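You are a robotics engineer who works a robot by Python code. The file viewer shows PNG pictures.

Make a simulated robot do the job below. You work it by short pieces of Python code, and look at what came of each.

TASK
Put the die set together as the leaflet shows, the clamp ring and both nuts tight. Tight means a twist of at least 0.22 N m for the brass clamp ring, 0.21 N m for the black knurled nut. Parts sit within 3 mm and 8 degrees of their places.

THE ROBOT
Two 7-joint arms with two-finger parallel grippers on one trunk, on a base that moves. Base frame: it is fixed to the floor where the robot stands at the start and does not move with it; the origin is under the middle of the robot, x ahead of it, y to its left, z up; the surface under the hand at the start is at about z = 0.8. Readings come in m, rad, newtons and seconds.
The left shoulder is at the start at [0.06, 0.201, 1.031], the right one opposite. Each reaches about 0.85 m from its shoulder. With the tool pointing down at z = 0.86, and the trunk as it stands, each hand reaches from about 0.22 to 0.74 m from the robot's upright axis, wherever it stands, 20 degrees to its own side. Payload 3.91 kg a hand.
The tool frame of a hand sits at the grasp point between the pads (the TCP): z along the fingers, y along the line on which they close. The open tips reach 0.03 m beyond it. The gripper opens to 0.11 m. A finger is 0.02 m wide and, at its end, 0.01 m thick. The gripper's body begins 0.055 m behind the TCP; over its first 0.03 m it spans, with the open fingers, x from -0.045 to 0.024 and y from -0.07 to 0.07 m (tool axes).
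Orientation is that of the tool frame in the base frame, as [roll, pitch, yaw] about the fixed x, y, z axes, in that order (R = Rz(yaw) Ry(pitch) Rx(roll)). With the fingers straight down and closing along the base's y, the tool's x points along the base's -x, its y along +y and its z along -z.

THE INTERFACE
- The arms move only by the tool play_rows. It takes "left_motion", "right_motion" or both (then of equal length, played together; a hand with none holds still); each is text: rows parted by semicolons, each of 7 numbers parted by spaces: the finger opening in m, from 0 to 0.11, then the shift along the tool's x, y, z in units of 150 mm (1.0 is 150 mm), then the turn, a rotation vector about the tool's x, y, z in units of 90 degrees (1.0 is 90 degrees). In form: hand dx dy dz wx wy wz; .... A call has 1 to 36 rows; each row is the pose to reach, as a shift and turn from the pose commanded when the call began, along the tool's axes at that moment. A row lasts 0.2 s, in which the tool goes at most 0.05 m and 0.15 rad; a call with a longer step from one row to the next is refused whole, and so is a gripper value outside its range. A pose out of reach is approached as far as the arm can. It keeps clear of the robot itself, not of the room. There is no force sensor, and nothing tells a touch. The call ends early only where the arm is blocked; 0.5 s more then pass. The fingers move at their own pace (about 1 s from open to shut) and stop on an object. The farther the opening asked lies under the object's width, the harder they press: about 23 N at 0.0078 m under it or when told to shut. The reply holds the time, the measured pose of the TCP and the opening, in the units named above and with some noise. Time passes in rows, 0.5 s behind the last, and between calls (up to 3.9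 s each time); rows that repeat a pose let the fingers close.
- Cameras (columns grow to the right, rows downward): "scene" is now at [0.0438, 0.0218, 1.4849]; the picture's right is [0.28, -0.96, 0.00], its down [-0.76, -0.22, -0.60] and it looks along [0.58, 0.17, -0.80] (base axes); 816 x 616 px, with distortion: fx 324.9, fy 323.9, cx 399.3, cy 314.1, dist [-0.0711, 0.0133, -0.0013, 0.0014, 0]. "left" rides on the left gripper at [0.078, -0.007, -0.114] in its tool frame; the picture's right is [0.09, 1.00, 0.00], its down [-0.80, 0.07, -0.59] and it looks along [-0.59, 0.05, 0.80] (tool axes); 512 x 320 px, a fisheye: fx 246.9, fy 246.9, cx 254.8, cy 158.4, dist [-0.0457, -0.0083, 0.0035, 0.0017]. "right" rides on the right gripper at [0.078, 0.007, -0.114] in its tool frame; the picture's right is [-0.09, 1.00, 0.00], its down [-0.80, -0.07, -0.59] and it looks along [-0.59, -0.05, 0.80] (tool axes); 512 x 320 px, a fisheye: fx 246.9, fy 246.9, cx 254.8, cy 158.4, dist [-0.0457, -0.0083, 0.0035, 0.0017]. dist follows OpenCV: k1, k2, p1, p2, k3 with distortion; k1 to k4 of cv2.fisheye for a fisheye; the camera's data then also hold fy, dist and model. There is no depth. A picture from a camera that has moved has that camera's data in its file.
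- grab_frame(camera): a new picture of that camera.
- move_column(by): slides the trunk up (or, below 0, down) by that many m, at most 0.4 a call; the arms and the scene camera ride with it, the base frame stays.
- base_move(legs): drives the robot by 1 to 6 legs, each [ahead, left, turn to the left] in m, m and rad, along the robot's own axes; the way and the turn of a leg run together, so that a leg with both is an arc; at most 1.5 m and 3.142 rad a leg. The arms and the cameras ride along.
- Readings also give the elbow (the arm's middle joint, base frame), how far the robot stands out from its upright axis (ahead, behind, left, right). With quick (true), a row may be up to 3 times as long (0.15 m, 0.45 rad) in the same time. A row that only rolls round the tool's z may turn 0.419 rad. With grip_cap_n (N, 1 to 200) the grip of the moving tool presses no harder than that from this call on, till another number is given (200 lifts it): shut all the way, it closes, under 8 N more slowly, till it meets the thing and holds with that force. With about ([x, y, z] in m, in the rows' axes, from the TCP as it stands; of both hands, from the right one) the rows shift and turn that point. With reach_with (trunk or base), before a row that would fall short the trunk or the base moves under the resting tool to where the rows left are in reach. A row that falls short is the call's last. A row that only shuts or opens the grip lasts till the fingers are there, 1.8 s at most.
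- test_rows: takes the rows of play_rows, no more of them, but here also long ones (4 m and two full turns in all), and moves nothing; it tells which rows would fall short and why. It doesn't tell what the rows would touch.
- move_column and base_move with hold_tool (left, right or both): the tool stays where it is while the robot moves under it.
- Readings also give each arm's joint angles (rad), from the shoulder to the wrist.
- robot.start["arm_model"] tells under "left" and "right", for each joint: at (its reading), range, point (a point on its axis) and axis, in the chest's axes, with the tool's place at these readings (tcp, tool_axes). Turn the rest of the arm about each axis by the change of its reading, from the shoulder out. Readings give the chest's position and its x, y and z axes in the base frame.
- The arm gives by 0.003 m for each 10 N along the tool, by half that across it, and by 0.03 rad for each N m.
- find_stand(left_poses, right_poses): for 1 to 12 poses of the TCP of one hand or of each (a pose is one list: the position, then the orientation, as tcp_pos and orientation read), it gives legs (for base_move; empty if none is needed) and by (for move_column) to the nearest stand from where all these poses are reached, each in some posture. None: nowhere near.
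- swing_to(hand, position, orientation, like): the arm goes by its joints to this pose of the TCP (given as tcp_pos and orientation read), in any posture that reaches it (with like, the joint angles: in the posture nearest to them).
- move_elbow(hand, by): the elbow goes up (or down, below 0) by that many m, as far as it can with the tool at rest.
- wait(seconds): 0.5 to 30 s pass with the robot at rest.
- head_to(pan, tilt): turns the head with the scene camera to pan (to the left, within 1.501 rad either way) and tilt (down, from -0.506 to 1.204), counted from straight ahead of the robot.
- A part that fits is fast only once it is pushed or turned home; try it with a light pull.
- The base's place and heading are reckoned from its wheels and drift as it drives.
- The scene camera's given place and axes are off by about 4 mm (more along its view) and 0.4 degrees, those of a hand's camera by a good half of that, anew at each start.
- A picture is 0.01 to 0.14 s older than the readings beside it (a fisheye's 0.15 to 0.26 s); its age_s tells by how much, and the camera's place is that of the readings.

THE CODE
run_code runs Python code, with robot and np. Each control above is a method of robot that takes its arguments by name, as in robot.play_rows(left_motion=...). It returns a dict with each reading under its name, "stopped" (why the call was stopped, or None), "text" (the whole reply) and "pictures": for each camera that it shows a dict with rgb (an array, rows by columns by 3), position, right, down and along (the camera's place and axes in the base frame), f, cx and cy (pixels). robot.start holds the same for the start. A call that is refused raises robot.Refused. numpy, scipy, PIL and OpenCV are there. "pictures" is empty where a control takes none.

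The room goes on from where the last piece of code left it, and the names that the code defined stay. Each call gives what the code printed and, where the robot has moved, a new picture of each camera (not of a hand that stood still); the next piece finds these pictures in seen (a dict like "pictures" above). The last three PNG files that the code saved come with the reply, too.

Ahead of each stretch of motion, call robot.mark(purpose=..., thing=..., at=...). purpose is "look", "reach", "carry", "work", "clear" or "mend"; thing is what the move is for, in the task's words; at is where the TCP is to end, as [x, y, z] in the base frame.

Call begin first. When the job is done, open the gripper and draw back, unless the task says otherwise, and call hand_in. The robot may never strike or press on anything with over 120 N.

Request:
begin()

```text
The code runs in /workdir/runs/start0.
time: 0.0
left_tcp_pos: [0.331, 0.2997, 1.144]
left_orientation: [-3.141, -0.003, -3.142]
left_gripper_width: 0.11
left_joint angles: [0.035, -0.124, 0.091, 1.702, -0.339, 1.583, 0.054]
left_elbow: [0.0201, 0.3106, 1.3461]
right_tcp_pos: [0.3754, -0.0368, 1.151]
right_orientation: [-3.141, 0.0, 3.14]
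right_gripper_width: 0.11
right_joint angles: [-0.757, 0.326, -0.07, 1.473, -0.246, 1.571, 0.716]
right_elbow: [0.1398, -0.2405, 1.355]
trunk travel left (down, up): [-0.475, 0.115]
robot x, y, heading: [0.0004, 0.0019, 0.002]
stands out: [0.428, 0.287, 0.377, 0.314]
chest position: [0.0015, 0.0005, 1.0307]
chest axes: [[1.0, 0.0, -0.0011], [0.0, 1.0, -0.0006], [0.0011, 0.0006, 1.0]]
head pan, tilt: [0.283, 0.92]
at 0 s; pictures: scene, right, left
```

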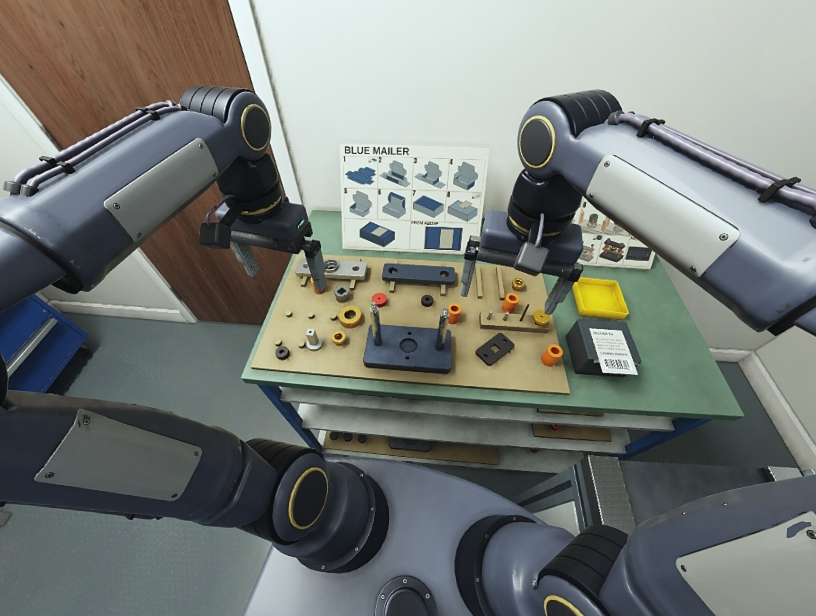

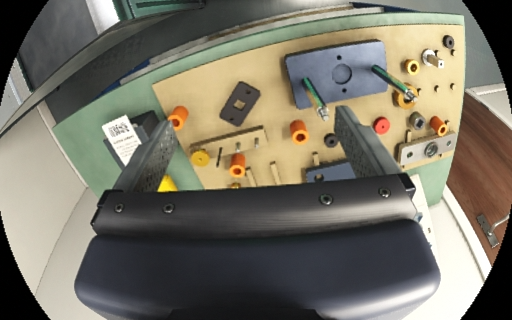

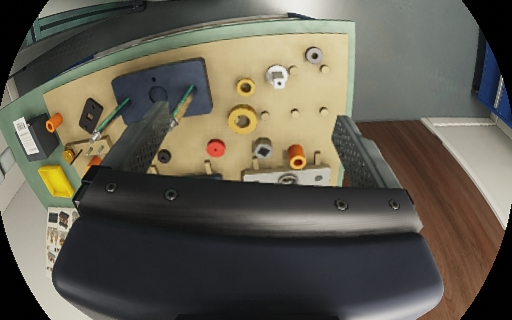

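```python
from PIL import Image
import cv2, os
print(os.getcwd())
print(robot.start.keys())
for k,v in robot.start['pictures'].items():
    print(k,{a:(b if a!='rgb' else b.shape) for a,b in v.items()})
def crop(pic,box,scale,name):
    rgb = pic['rgb'] if isinstance(pic,dict) else pic
    im=Image.fromarray(np.asarray(rgb).astype(np.uint8)).crop(box)
    im=im.resize((int(im.width*scale),int(im.height*scale)),Image.LANCZOS); im.save(name); return name
P=robot.start['pictures']
crop(P['scene'],(240,230,660,420),3.5,'a.png')
crop(P['scene'],(540,170,700,290),7,'b.png')
print(robot.start['arm_model'])
```

```text
/workdir/runs/start0
dict_keys(['stopped', 'text', 'time', 'left_tcp_pos', 'left_orientation', 'left_gripper_width', 'left_joint angles', 'left_elbow', 'right_tcp_pos', 'right_orientation', 'right_gripper_width', 'right_joint angles', 'right_elbow', 'trunk travel left (down, up)', 'robot x, y, heading', 'stands out', 'chest position', 'chest axes', 'head pan, tilt', 'pictures', 'arm_model'])
scene {'position': array([0.0438, 0.0218, 1.4849]), 'right': array([ 2.785e-01, -9.604e-01,  2.000e-04]), 'down': array([-0.7648, -0.2219, -0.6048]), 'along': array([ 0.5809,  0.1682, -0.7964]), 'f': 324.9, 'cx': 399.3, 'cy': 314.1, 'fy': 323.9, 'dist': array([-0.0711,  0.0133, -0.0013,  0.0014,  0.    ]), 'model': 'radial', 'age_s': 0.042, 'rgb': (616, 816, 3)}
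right {'position': array([ 0.2981, -0.0296,  1.266 ]), 'right': array([ 8.760e-02,  9.962e-01, -4.000e-04]), 'down': array([ 0.8007, -0.0701,  0.5951]), 'along': array([ 0.5928, -0.0524, -0.8037]), 'f': 246.9, 'cx': 254.8, 'cy': 158.4, 'fy': 246.9, 'dist': array([-0.0457, -0.0083,  0.0035,  0.0017]), 'model': 'fisheye', 'age_s': 0.193, 'rgb': (320, 512, 3)}
left {'position': array([0.2528, 0.292 , 1.2594]), 'right': array([-8.840e-02,  9.961e-01, -1.000e-04]), 'down': array([0.801 , 0.0712, 0.5944]), 'along': array([ 0.5922,  0.0525, -0.8041]), 'f': 246.9, 'cx': 254.8, 'cy': 158.4, 'fy': 246.9, 'dist': array([-0.0457, -0.0083,  0.0035,  0.0017]), 'model': 'fisheye', 'age_s': 0.203, 'rgb': (320, 512, 3)}
{'left': {'at': [0.03508, -0.12409, 0.09058, 1.70135, -0.33842, 1.58301, 0.05376], 'range': [[-2.25147, 2.25147], [-1.46608, 2.05949], [-2.56563, 2.56563], [0.03491, 2.6529], [-2.86234, 2.86234], [-2.00713, 2.00713], [-3.00197, 3.00197]], 'point': [[0.059, 0.1457, -0.1508], [0.0589, 0.2008, 0.0004], [0.0462, 0.2349, 0.0951], [0.0167, 0.3143, 0.316], [0.1164, 0.3089, 0.3173], [0.3283, 0.2975, 0.3201], [0.3283, 0.2975, 0.2501]], 'axis': [[-0.001, 0.3424, 0.9396], [-0.0346, 0.939, -0.3422], [0.1247, -0.3357, -0.9337], [0.0552, 0.9419, -0.3313], [-0.9985, 0.0539, -0.0133], [0.0538, 0.9985, 0.0007], [-0.0011, -0.0006, 1.0]], 'slides': [False, False, False, False, False, False, False], 'tcp': [0.3285, 0.2976, 0.1151], 'tool_axes': [[-1.0, 0.0001, -0.0011], [0.0001, 1.0, 0.0006], [0.0011, 0.0006, -1.0]]}, 'right': {'at': [-0.75695, 0.32603, -0.07016, 1.47253, -0.24592, 1.57062, 0.71646], 'range': [[-2.25147, 2.25147], [-1.46608, 2.05949], [-2.56563, 2.56563], [0.03491, 2.6529], [-2.86234, 2.86234], [-2.00713, 2.00713], [-3.00197, 3.00197]], 'point': [[0.059, -0.1467, -0.151], [0.0589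, -0.202, 0.0002], [0.0824, -0.214, 0.0981], [0.1372, -0.2421, 0.3265], [0.2125, -0.1766, 0.3266], [0.3726, -0.0373, 0.3269], [0.3727, -0.0373, 0.2569]], 'axis': [[0.001, 0.3434, -0.9392], [-0.687, 0.6827, 0.2489], [0.2318, -0.1188, 0.9655], [-0.637, 0.7316, 0.2429], [0.7544, 0.6565, 0.0012], [-0.6565, 0.7544, -0.0005], [0.0014, 0.0005, -1.0]], 'slides': [False, False, False, False, False, False, False], 'tcp': [0.3729, -0.0372, 0.1219], 'tool_axes': [[-1.0, 0.0003, -0.0014], [0.0003, 1.0, 0.0005], [0.0014, 0.0005, -1.0]]}}
at 0 s; pictures: a.png, b.png
```

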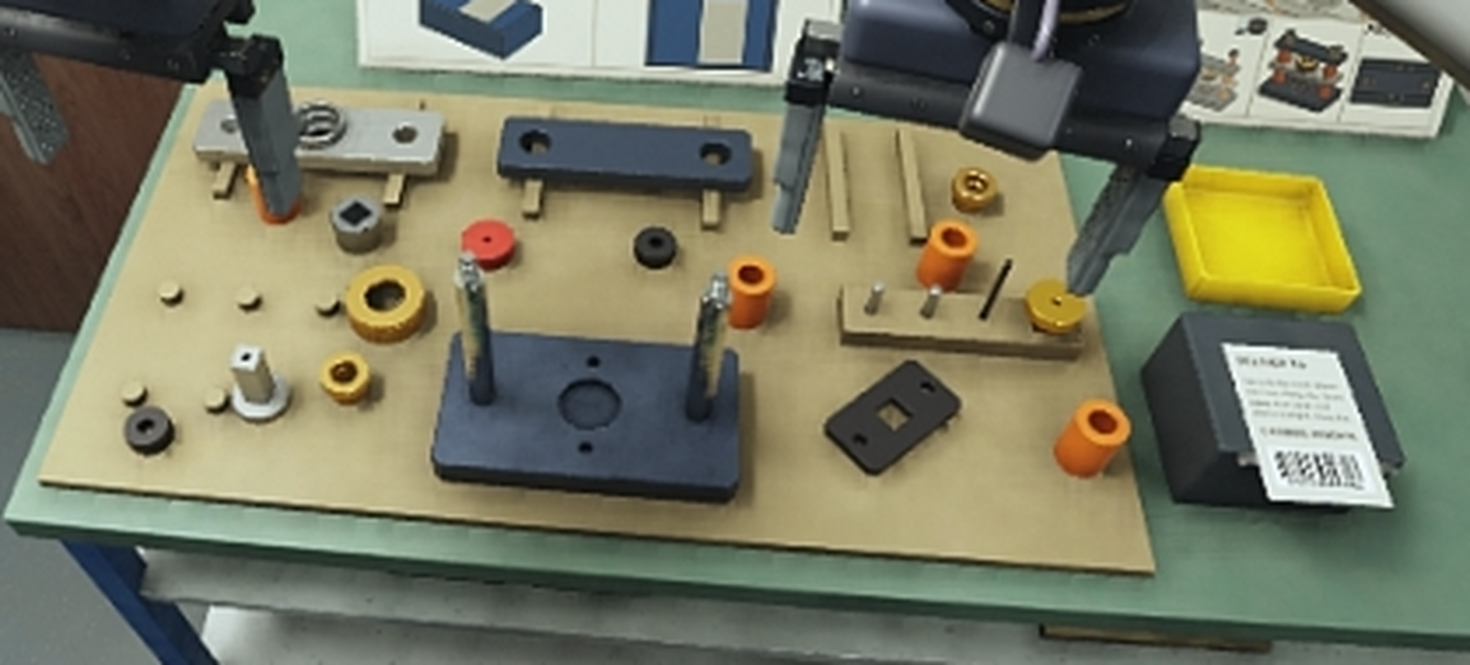

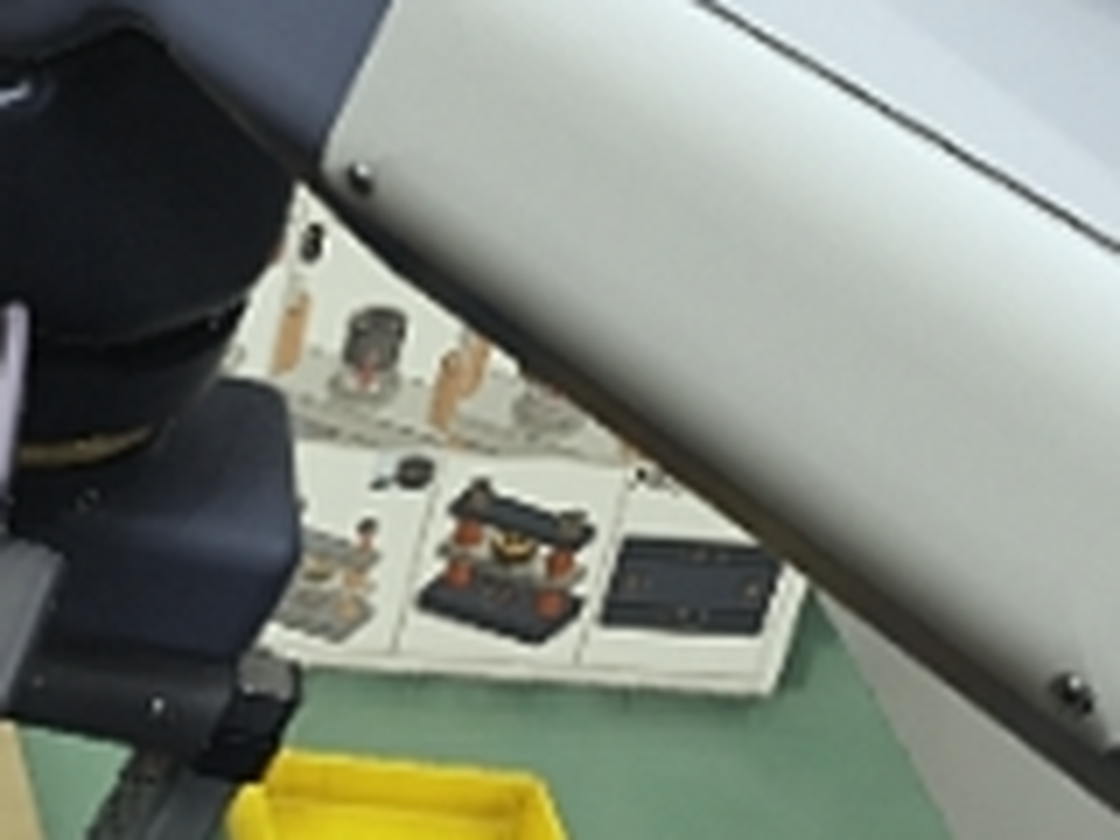

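```python
from scipy.spatial.transform import Rotation as Rot
def Kof(p): return np.array([[p['f'],0,p['cx']],[0,p['fy'],p['cy']],[0,0,1.]])
def Rof(p):
    R=np.array([p['right'],p['down'],p['along']],float).T
    u,s,vt=np.linalg.svd(R); return u@vt
def rays(p,uv):
    uv=np.array(uv,float).reshape(-1,1,2)
    if p['model']=='fisheye': n=cv2.fisheye.undistortPoints(uv,Kof(p),np.array(p['dist'],float).reshape(4,1))
    else: n=cv2.undistortPointsIter(uv,Kof(p),np.array(p['dist'],float),None,None,(3,100,1e-9))
    n=n.reshape(-1,2); d=np.c_[n,np.ones(len(n))]@Rof(p).T
    return d/np.linalg.norm(d,axis=1)[:,None]
def onz(p,uv,z):
    d=rays(p,uv); o=np.array(p['position'])
    r=o+d*((z-o[2])/d[:,2])[:,None]
    return r[0] if np.ndim(uv)==1 else r
def proj(p,X):
    X=np.array(X,float); one=X.ndim==1; X=X.reshape(-1,3)
    c=(X-np.array(p['position']))@Rof(p)
    if p['model']=='fisheye':
        r=np.hypot(c[:,0],c[:,1])+1e-12; th=np.arctan2(r,c[:,2]); k=p['dist']
        td=th*(1+k[0]*th**2+k[1]*th**4+k[2]*th**6+k[3]*th**8)
        uv=np.c_[p['f']*td*c[:,0]/r+p['cx'],p['fy']*td*c[:,1]/r+p['cy']]
    else:
        uv=cv2.projectPoints(c.reshape(-1,1,3),np.zeros(3),np.zeros(3),Kof(p),np.array(p['dist'],float))[0].reshape(-1,2)
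    return uv[0] if one else uv
def tri(*obs):
    A=np.zeros((3,3));b=np.zeros(3);L=[]
    for p,uv in obs:
        d=rays(p,uv)[0];o=np.array(p['position']);M=np.eye(3)-np.outer(d,d);A+=M;b+=M@o;L.append((M,o))
    X=np.linalg.solve(A,b)
    return X,[round(float(np.linalg.norm(M@(X-o)))*1000,1) for M,o in L]
np.set_printoptions(precision=4,suppress=True,linewidth=150)
S0,R0,L0=P['scene'],P['right'],P['left']
print(tri((S0,(379.5,298.5)),(R0,(381.5,125)),(L0,(216.5,147.5))))
print(tri((S0,(408.5,345)),(R0,(341.5,73.5))))
print(tri((S0,(251.5,368)),(L0,(349,33))))
for n,uv in dict(leafR=(651,269),leafL=(570,264),mailL=(343,249),mailR=(470,253),tblFL=(242,379),tblFR=(743,417),bFL=(251.5,368),bFR=(569,393.5),bBL=(296,255),bBR=(541,265),box=(600,370)).items():
    print(n,onz(S0,uv,0.8))
def ortho(p,z,x0,x1,y0,y1,res,name=None,grid=0.05):
    xs=np.arange(x1,x0,-res); ys=np.arange(y1,y0,-res)
    X,Y=np.meshgrid(xs,ys,indexing='ij')
    uv=proj(p,np.c_[X.ravel(),Y.ravel(),np.full(X.size,z)]).astype(np.float32)
    im=cv2.remap(np.asarray(p['rgb']).astype(np.uint8),uv[:,0].reshape(X.shape),uv[:,1].reshape(X.shape),cv2.INTER_CUBIC)
    im=np.ascontiguousarray(im)
    if grid:
        for x in np.arange(np.ceil(x0/grid)*grid,x1,grid):
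            r=int(round((x1-x)/res)); cv2.line(im,(0,r),(12,r),(255,0,255),1); cv2.putText(im,'%.3f'%x,(14,r+4),0,0.4,(255,0,255),1)
            for y in np.arange(np.ceil(y0/grid)*grid,y1,grid):
                c=int(round((y1-y)/res)); cv2.drawMarker(im,(c,r),(255,0,255),cv2.MARKER_CROSS,7,1)
        for y in np.arange(np.ceil(y0/grid)*grid,y1,grid):
            c=int(round((y1-y)/res)); cv2.putText(im,'%.3f'%y,(c-18,12),0,0.4,(255,0,255),1)
    if name: Image.fromarray(im).save(name)
    return im
ortho(S0,0.81,0.25,0.75,-0.4,0.5,0.0006,'a.png')
ortho(R0,0.81,0.25,0.75,-0.4,0.5,0.0006,'b.png')
ortho(L0,0.81,0.25,0.75,-0.4,0.5,0.0006,'c.png');
```

```text
(array([0.5582, 0.2324, 0.8211]), [7.1, 3.1, 4.8])
(array([0.4248, 0.1117, 0.8568]), [2.2, 2.2])
(array([0.2838, 0.4665, 0.8025]), [8.3, 8.3])
leafR [ 0.9278 -0.5317  0.8   ]
leafL [ 0.8743 -0.2818  0.8   ]
mailL [0.7414 0.4082 0.8   ]
mailR [0.8341 0.0222 0.8   ]
tblFL [0.2567 0.4669 0.8   ]
tblFR [ 0.4765 -0.6605  0.8   ]
bFL [0.289  0.4605 0.8   ]
bFR [ 0.432  -0.2672  0.8   ]
bBL [0.6759 0.5394 0.8   ]
bBR [ 0.8432 -0.1943  0.8   ]
box [ 0.5147 -0.3422  0.8   ]
at 0 s; pictures: a.png, b.png, c.png
```

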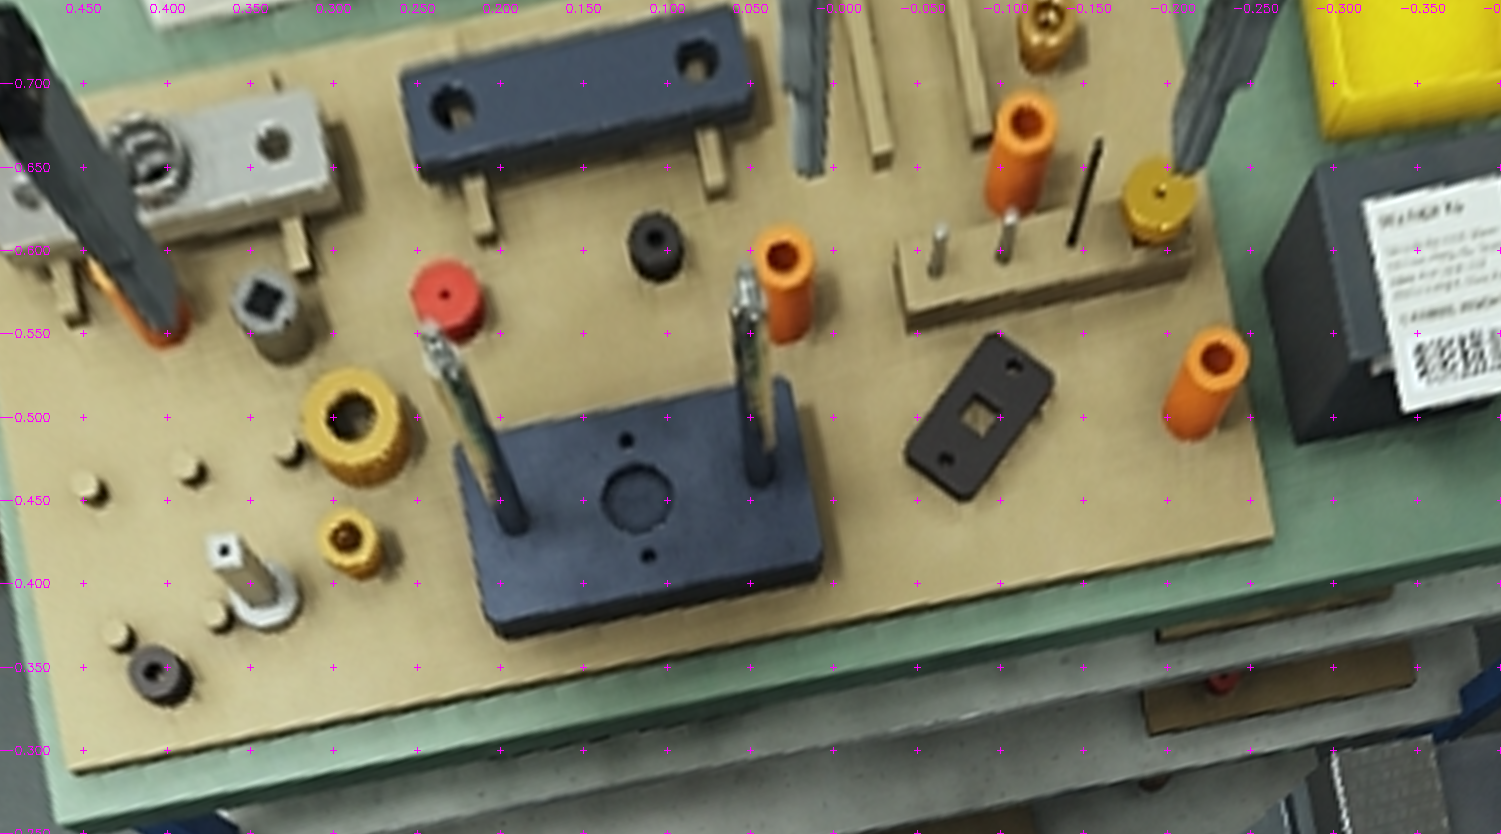

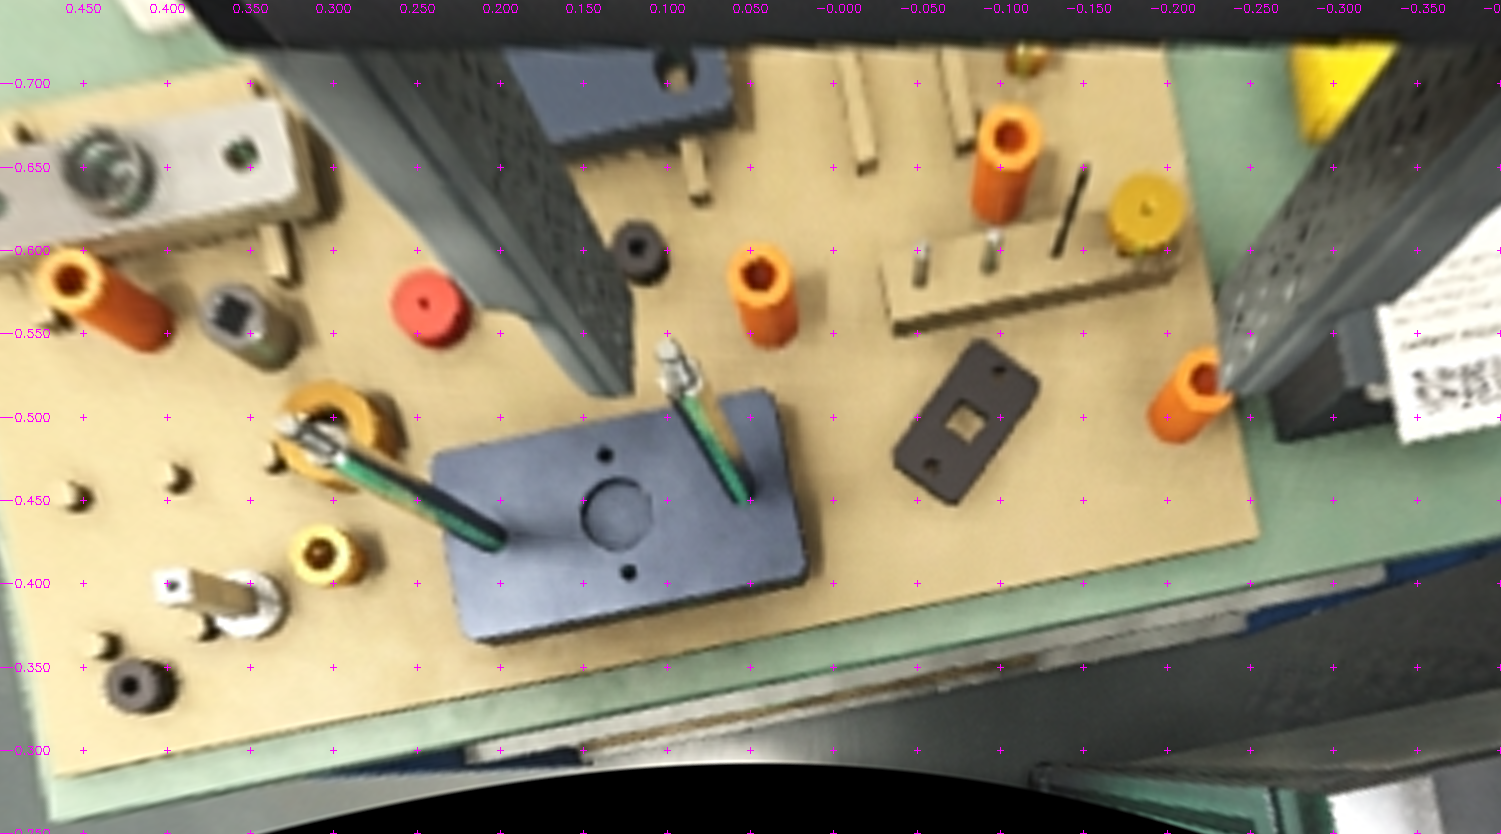

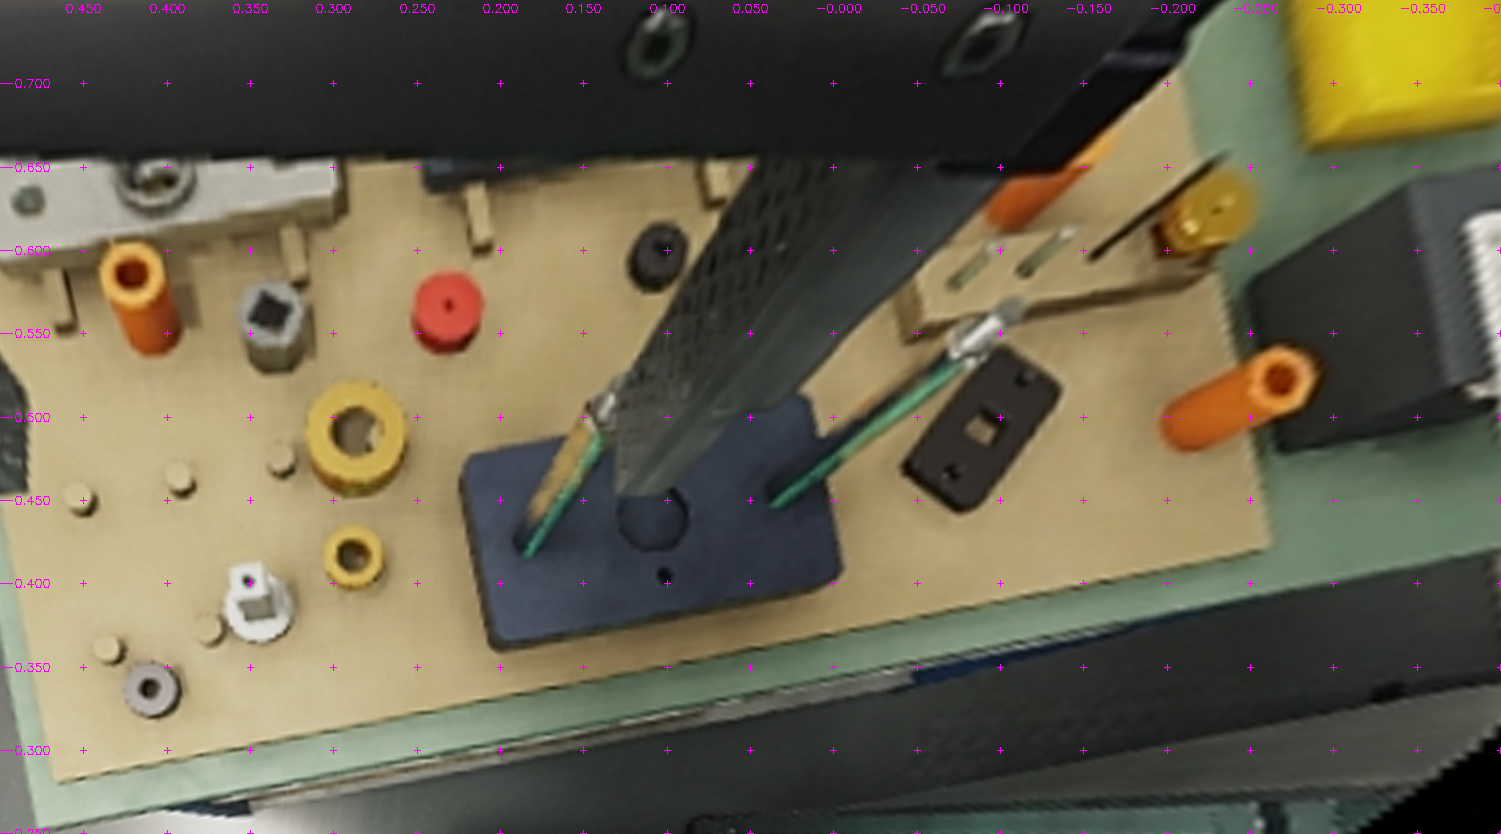

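```python
def eul2R(e): return Rot.from_euler('xyz',e).as_matrix()
def R2eul(R): return Rot.from_matrix(R).as_euler('xyz')
RD=np.diag([-1.,1,-1])
def Rz(a): return Rot.from_euler('z',a,degrees=True).as_matrix()
def Ry(a): return Rot.from_euler('y',a,degrees=True).as_matrix()
def Rx(a): return Rot.from_euler('x',a,degrees=True).as_matrix()
def ori(yaw=0,fwd=0,side=0):
    # fingers down, turned by yaw about base z, leaned forward (fingers toward the hand's heading) by fwd
    return Rz(yaw)@Ry(-fwd)@Rx(side)@RD
cmd={}; last=dict(robot.start)
def sync(h,r=None):
    r=r or last
    cmd[h]=dict(p=np.array(r[h+'_tcp_pos'],float),R=eul2R(r[h+'_orientation']),g=cmd.get(h,{}).get('g',0.11))
sync('left');sync('right')
def rowstr(h,poses):
    p0,R0_=cmd[h]['p'],cmd[h]['R'];out=[]
    for p,R,g in poses:
        d=R0_.T@(np.array(p)-p0)/0.15; w=Rot.from_matrix(R0_.T@R).as_rotvec()/(np.pi/2)
        out.append('%.4f %.5f %.5f %.5f %.5f %.5f %.5f'%(min(max(g,0),0.11),*d,*w))
    return '; '.join(out)
def seg(a,b,vs=0.04,ws=0.13,n=None,ease=True):
    pa,Ra,ga=a;pb,Rb,gb=b
    pa=np.array(pa,float);pb=np.array(pb,float)
    w=Rot.from_matrix(Ra.T@Rb).as_rotvec()
    need=max(np.linalg.norm(pb-pa)/vs,np.linalg.norm(w)/ws,1e-6)
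    if n is None: n=int(np.ceil(need))+(1 if ease and need>2 else 0)
    if ease and n>3:
        st=np.ones(n);st[0]=st[-1]=0.5
    else: st=np.ones(n)
    s=np.cumsum(st)/st.sum()
    return [(pa+(pb-pa)*t,Ra@Rot.from_rotvec(w*t).as_matrix(),ga+(gb-ga)*t) for t in s]
def cur(h): return (cmd[h]['p'].copy(),cmd[h]['R'].copy(),cmd[h]['g'])
def show(r,hs=('left','right')):
    for h in hs:
        p=np.array(r[h+'_tcp_pos']);R=eul2R(r[h+'_orientation'])
        print(h,'t=%.1f'%r['time'],'pos',p,'err mm',np.round((p-cmd[h]['p'])*1000,1),'rot err deg',np.round(np.degrees(Rot.from_matrix(R@cmd[h]['R'].T).as_rotvec()),2),'w',r[h+'_gripper_width'],'q',np.round(r[h+'_joint angles'],2))
    if r.get('stopped'): print('STOPPED',r['stopped']); print(r['text'])
def play(left=None,right=None,quiet=False,**kw):
    global last
    ms={h:list(m) for h,m in (('left',left),('right',right)) if m}
    n=max(len(m) for m in ms.values())
    for h in ms: ms[h]+= [ms[h][-1]]*(n-len(ms[h]))
    for i in range(0,n,36):
        r=robot.play_rows(**{h+'_motion':rowstr(h,m[i:i+36]) for h,m in ms.items()},**kw)
        last=r
        for h,m in ms.items():
            p,R,g=m[i:i+36][-1]; cmd[h]=dict(p=np.array(p,float),R=R.copy(),g=g)
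        if r.get('stopped'):
            show(r,list(ms))
            for h in ms: sync(h,r)
            raise RuntimeError('stopped: '+str(r['stopped']))
    if not quiet: show(r,list(ms))
    return r
def test(h,poses):
    r=robot.test_rows(**{h+'_motion':rowstr(h,poses)}); print(r['text']); return r
# leaflet lean, from the mailer card
bl=onz(S0,(343,249),0.8)
for z in (1.0,1.05,1.1,1.15):
    a,b=onz(S0,(340,145),z),onz(S0,(490,148),z); print(z,a,b,np.linalg.norm(a-b),(a-bl)@Rz(11))
print(np.linalg.norm(onz(S0,(484,254),0.8)-bl))
Rl=ori(11,55); cam=np.array([0.60,-0.37,1.03]); pl=cam-Rl@np.array([0.078,0.007,-0.114]); print(pl,Rl)
test('right',[(pl,Rl,0.11)]);
```

```text
1.0 [1.0008 0.498  1.    ] [1.116  0.0329 1.    ] 0.4791760249330569 [0.2718 0.0386 0.2   ]
1.05 [0.9022 0.4489 1.05  ] [1.0055 0.0317 1.05  ] 0.4297662471507247 [0.1656 0.0093 0.25  ]
1.1 [0.8035 0.3998 1.1   ] [0.8949 0.0306 1.1   ] 0.38035646936839257 [ 0.0593 -0.0201  0.3   ]
1.15 [0.7048 0.3507 1.15  ] [0.7843 0.0294 1.15  ] 0.3309466915860607 [-0.0469 -0.0495  0.35  ]
0.44022317074773
[ 0.7369 -0.3505  1.0285] [[-0.563  -0.1908  0.8041]
 [-0.1094  0.9816  0.1563]
 [-0.8192  0.     -0.5736]]
every row is in reach
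at 0 s; pictures: scene
```

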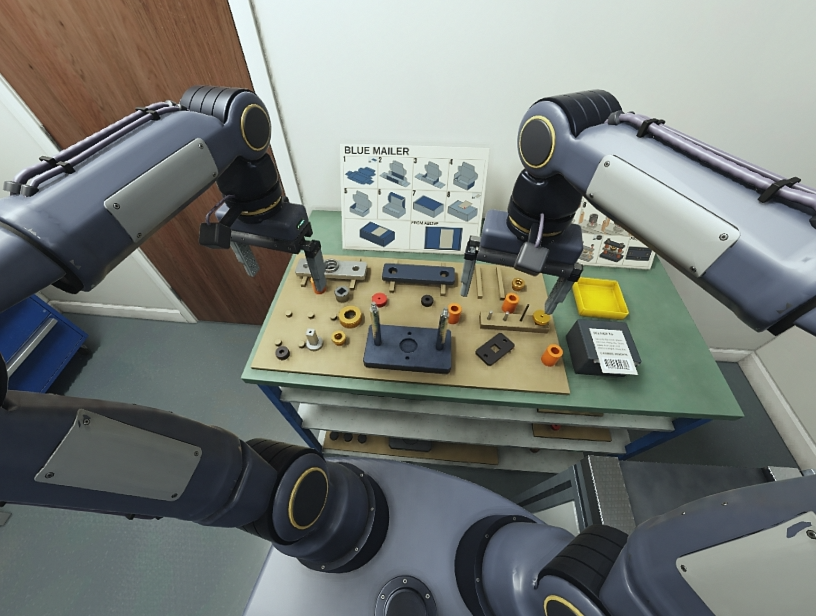

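```python
Rl=ori(11,38); cam=np.array([0.70,-0.36,1.10]); pl=cam-Rl@np.array([0.078,0.007,-0.114]); print(pl)
r=test('right',[(pl,Rl,0.11)])
if 'every row' in r['text']:
    robot.mark(purpose='look',thing='leaflet',at=list(map(float,pl)))
    r=play(right=seg(cur('right'),(pl,Rl,0.11)))
    print(r['text'])
    A1=robot.grab_frame(camera='right')['pictures']['right']
    crop(A1,(60,0,460,220),3.6,'a.png')
```

```text
[ 0.8306 -0.3418  1.0582]
right hand would fall short: row 1 (row 1: joint 4 at its end (1 is at the shoulder); short by 0.068 m and 0.07 rad; no clear posture reaches the last pose from here; it does with the base 0.1 m ahead and 0.0 to the left; with reach_with the robot looks for a place from which the rows are in reach)
at 0 s; pictures: scene
```

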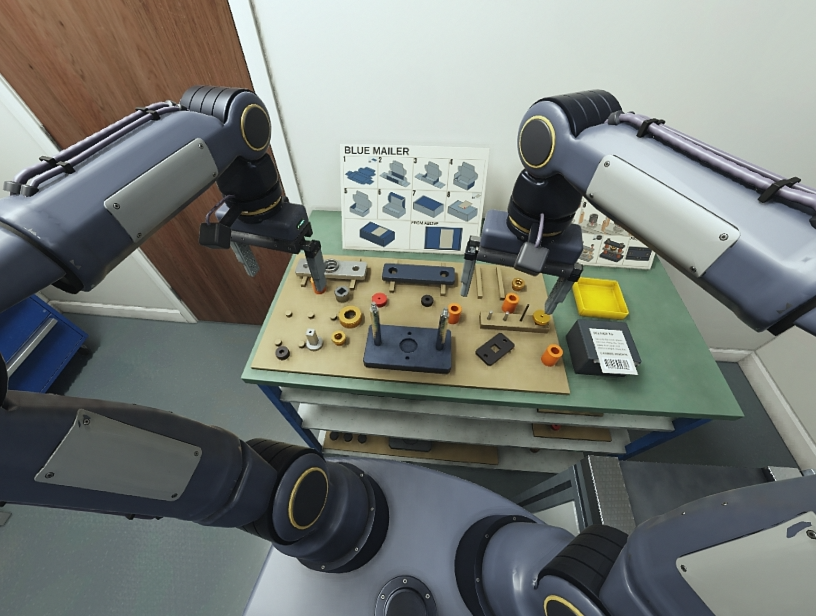

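```python
for fw,cam in [(50,(0.68,-0.35,1.06)),(52,(0.70,-0.35,1.03)),(55,(0.68,-0.35,1.03)),(48,(0.66,-0.35,1.06)),(60,(0.70,-0.35,1.0))]:
    Rl=ori(11,fw); pl=np.array(cam)-Rl@np.array([0.078,0.007,-0.114]); print(fw,cam,pl)
    r=test('right',[(pl,Rl,0.11)])
```

```text
50 (0.68, -0.35, 1.06) [ 0.8163 -0.3306  1.0465]
every row is in reach
52 (0.7, -0.35, 1.03) [ 0.8367 -0.3306  1.0213]
every row is in reach
55 (0.68, -0.35, 1.03) [ 0.8169 -0.3305  1.0285]
every row is in reach
48 (0.66, -0.35, 1.06) [ 0.7957 -0.3307  1.0417]
every row is in reach
60 (0.7, -0.35, 1.0) [ 0.8365 -0.3306  1.0105]
every row is in reach
at 0 s; pictures: scene
```

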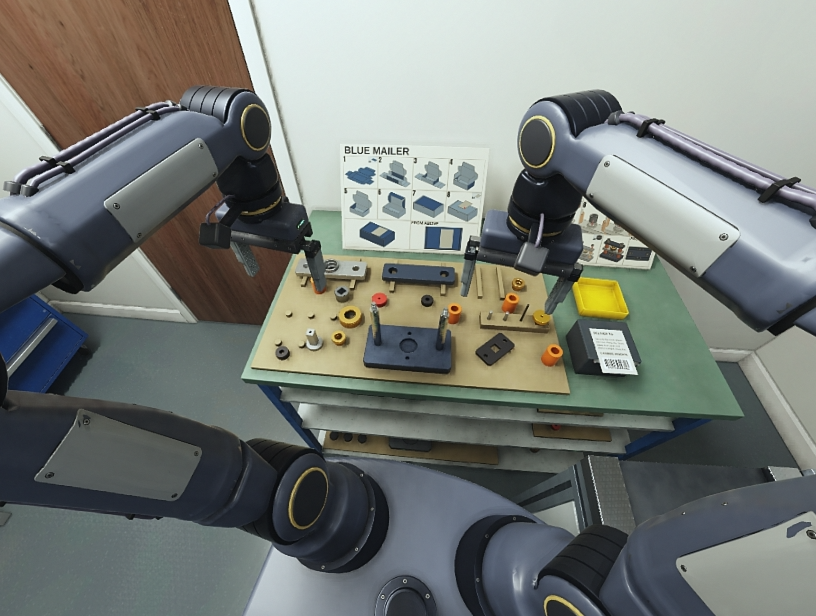

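```python
for fw,cam in [(43,(0.675,-0.35,1.06)),(44,(0.665,-0.35,1.06)),(45,(0.655,-0.35,1.06))]:
    Rl=ori(11,fw); pl=np.array(cam)-Rl@np.array([0.078,0.007,-0.114]); print(fw,cam,pl)
    r=test('right',[(pl,Rl,0.11)])
    if 'every row' in r['text']:
        robot.mark(purpose='look',thing='leaflet',at=list(map(float,pl)))
        r=play(right=seg(cur('right'),(pl,Rl,0.11)))
        print(r['text'])
        A1=robot.grab_frame(camera='right')['pictures']['right']
        crop(A1,(60,0,460,220),3.6,'a.png')
        break
```

```text
43 (0.675, -0.35, 1.06) [ 0.8087 -0.3312  1.0298]
every row is in reach
right t=4.2 pos [ 0.8084 -0.3279  1.0302] err mm [-0.3  3.3  0.4] rot err deg [ 0.27  0.08 -0.05] w 0.11 q [ 0.16  1.17  0.05  0.2  -0.08  1.02 -0.47]
time: 4.2
left_tcp_pos: [0.3301, 0.2985, 1.146]
left_orientation: [-3.141, -0.003, -3.142]
left_gripper_width: 0.11
left_joint angles: [0.035, -0.127, 0.091, 1.703, -0.337, 1.585, 0.054]
left_elbow: [0.0169, 0.3124, 1.3479]
right_tcp_pos: [0.8084, -0.3279, 1.0302]
right_orientation: [3.135, 0.75, -2.955]
right_gripper_width: 0.11
right_joint angles: [0.157, 1.166, 0.051, 0.204, -0.079, 1.023, -0.466]
right_elbow: [0.3673, -0.2959, 1.1404]
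right joints allow a turn about the tool's z of: [3.491, -2.443]
trunk travel left (down, up): [-0.475, 0.115]
robot x, y, heading: [0.0004, 0.0019, 0.002]
stands out: [0.847, 0.287, 0.376, 0.408]
chest position: [0.0031, -0.0007, 1.0308]
chest axes: [[1.0, 0.0, -0.002], [0.0, 1.0, 0.0], [0.002, 0.0, 1.0]]
head pan, tilt: [0.283, 0.92]
at 4 s; pictures: scene, right, a.png
```

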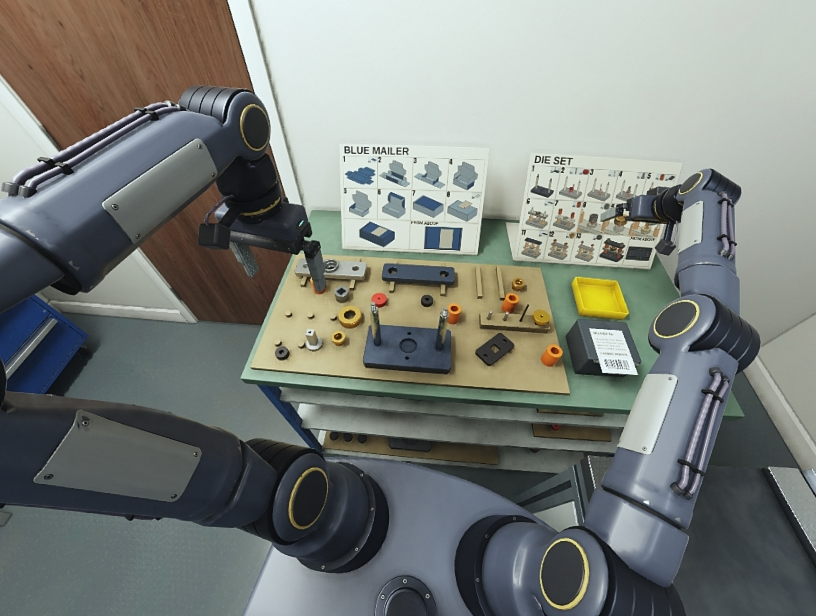

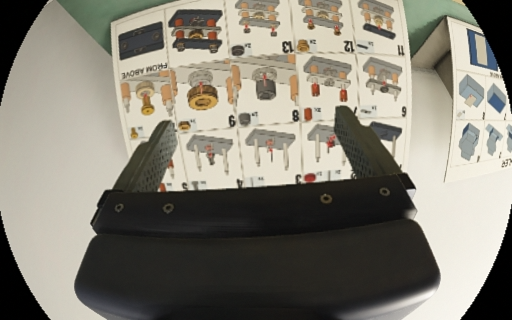

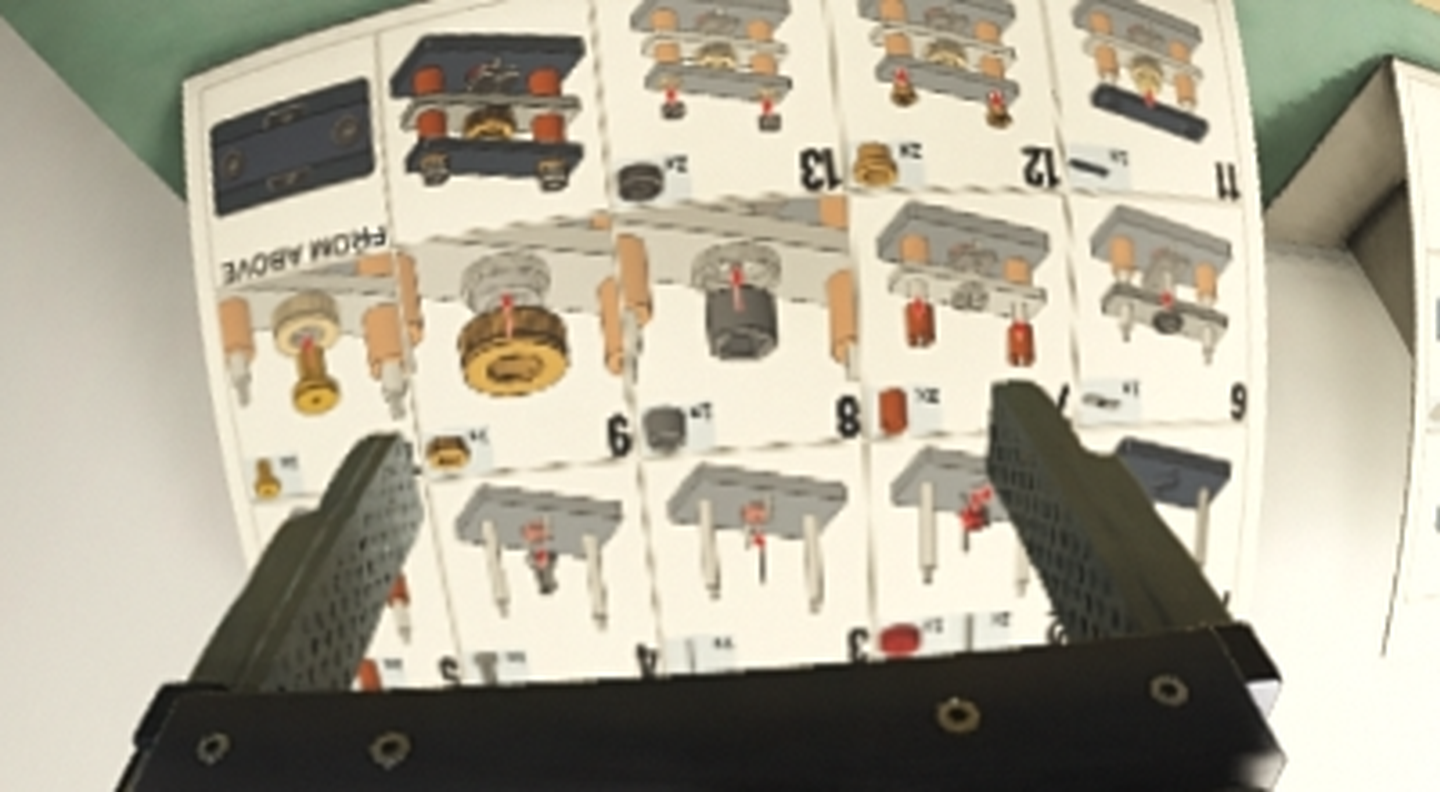

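```python
def snap(cam,n=6):
    ps=[robot.grab_frame(camera=cam)['pictures'][cam] for _ in range(n)]
    p=dict(ps[0]); p['rgb']=np.mean([np.asarray(q['rgb'],float) for q in ps],axis=0).round().astype(np.uint8)
    for k in ('position','right','down','along'): p[k]=np.mean([q[k] for q in ps],axis=0)
    p['sd']=np.std([q['position'] for q in ps],axis=0)
    return p
A1=snap('right',8); S1=snap('scene',8); print(A1['sd'],S1['sd'])
c1,e=tri((A1,(111.5,21.5)),(S1,(650.5,268.5))); print(c1,e)
crop(S1,(500,140,700,280),7,'b.png')
def planeview(p,o,ex,ey,w,h,res,name=None,sharp=0):
    us=np.arange(0,w,res);vs=np.arange(0,h,res);U,V=np.meshgrid(us,vs)
    X=np.array(o)+U.reshape(-1,1)*np.array(ex)+V.reshape(-1,1)*np.array(ey)
    uv=proj(p,X).astype(np.float32)
    src=np.asarray(p['rgb']).astype(np.float32)
    if sharp: src=src+sharp*(src-cv2.GaussianBlur(src,(0,0),0.9))
    im=cv2.remap(src,uv[:,0].reshape(U.shape),uv[:,1].reshape(U.shape),cv2.INTER_LANCZOS4).clip(0,255).astype(np.uint8)
    if name: Image.fromarray(im).save(name)
    return im
for a,b in [((650.5,268.5),'BR'),((516,260),'BL')]: print(b,onz(S1,a,0.805))
ex=Rz(11)@np.array([0,-1,0.]); up=Rz(11)@np.array([np.sin(np.radians(35)),0,np.cos(np.radians(35))])
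BL=onz(S1,(516,260),0.805)
planeview(A1,BL+0.33*up-0.02*ex,ex,-up,0.48,0.35,0.0003,'a.png',0.6);
```

```text
[0. 0. 0.] [0. 0. 0.]
[ 0.895  -0.5013  0.8277] [6.5, 6.5]
BR [ 0.9225 -0.5261  0.805 ]
BL [ 0.8372 -0.1179  0.805 ]
at 4 s; pictures: b.png, a.png
```

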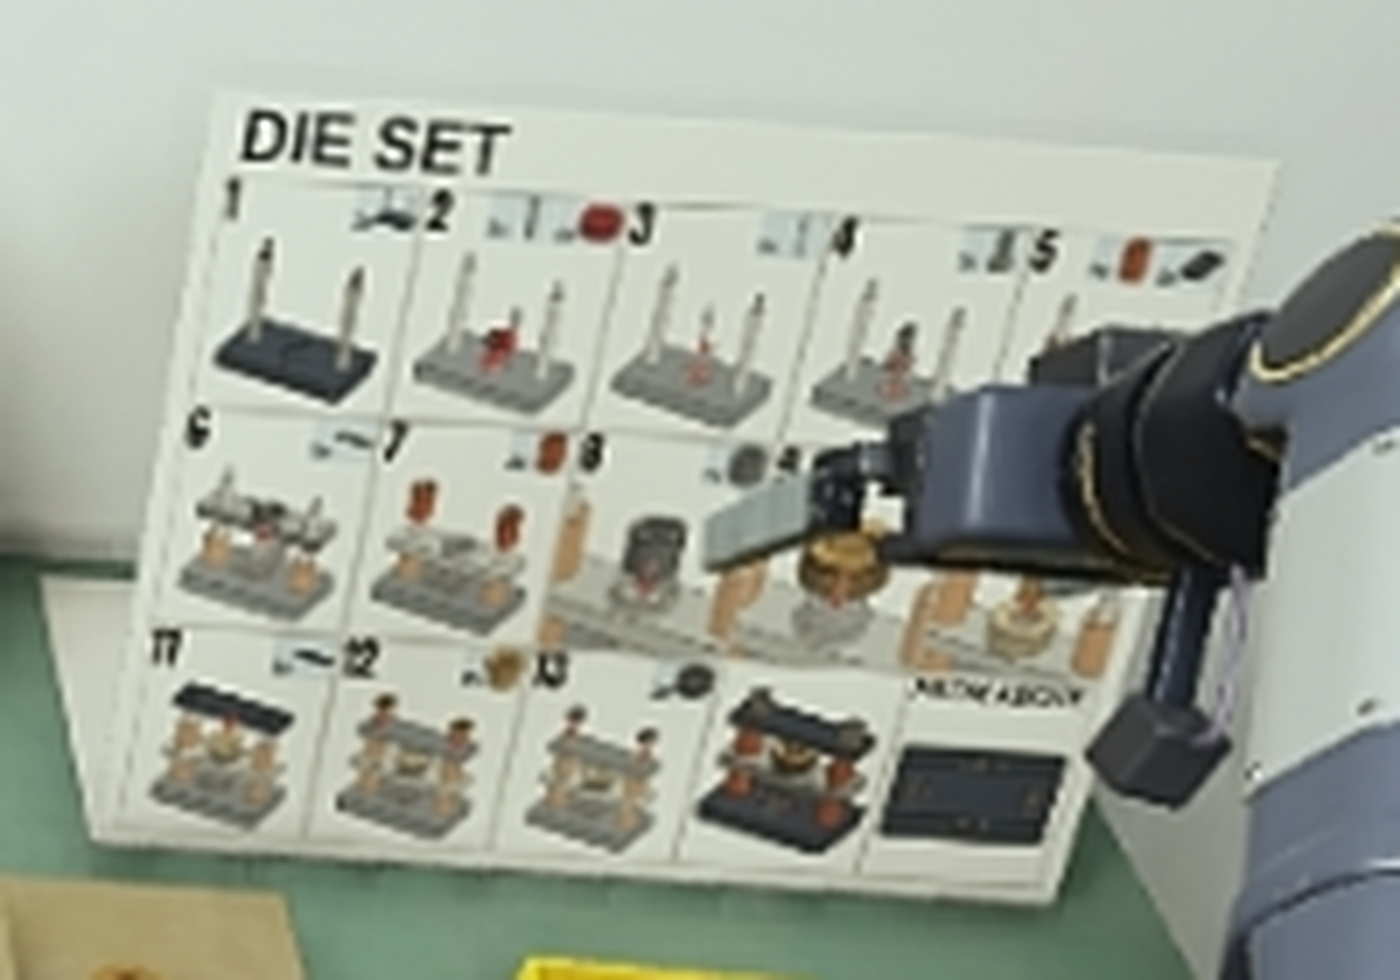

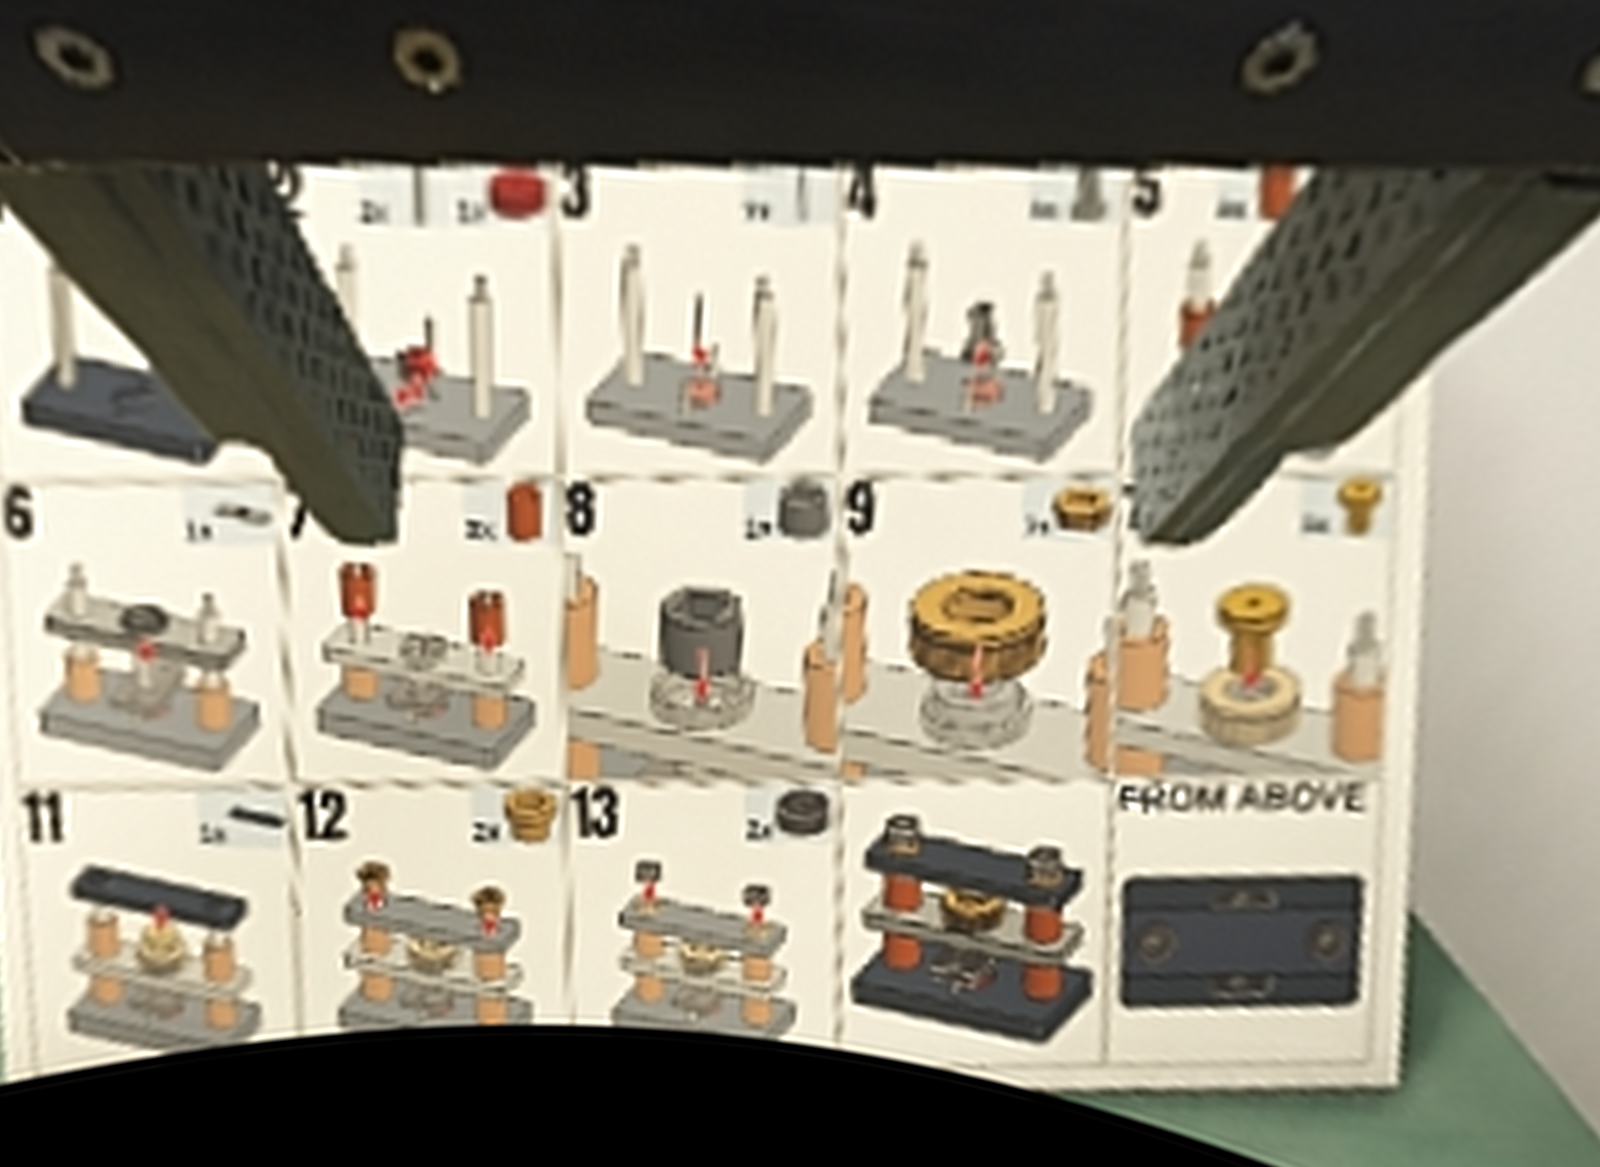

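```python
for fw,cam in [(66,(0.73,-0.35,1.03)),(66,(0.715,-0.35,1.03)),(66,(0.70,-0.35,1.03)),(66,(0.68,-0.35,1.03))]:
    Rl=ori(11,fw); pl=np.array(cam)-Rl@np.array([0.078,0.007,-0.114]); print(fw,cam,pl)
    r=test('right',[(pl,Rl,0.11)])
    if 'every row' in r['text']:
        robot.mark(purpose='look',thing='leaflet',at=list(map(float,pl)))
        r=play(right=seg(cur('right'),(pl,Rl,0.11)))
        A2=snap('right',4)
        planeview(A2,BL+0.33*up-0.02*ex,ex,-up,0.48,0.24,0.0003,'a.png',0.6);
        break
```

```text
66 (0.73, -0.35, 1.03) [ 0.8647 -0.3309  1.0549]
every row is in reach
right t=5.6 pos [ 0.865  -0.3288  1.0547] err mm [ 0.3  2.1 -0.2] rot err deg [0.13 0.25 0.15] w 0.11 q [ 0.2   1.29  0.23  0.08  0.06  0.7  -0.7 ]
at 6 s; pictures: scene, right, a.png
```

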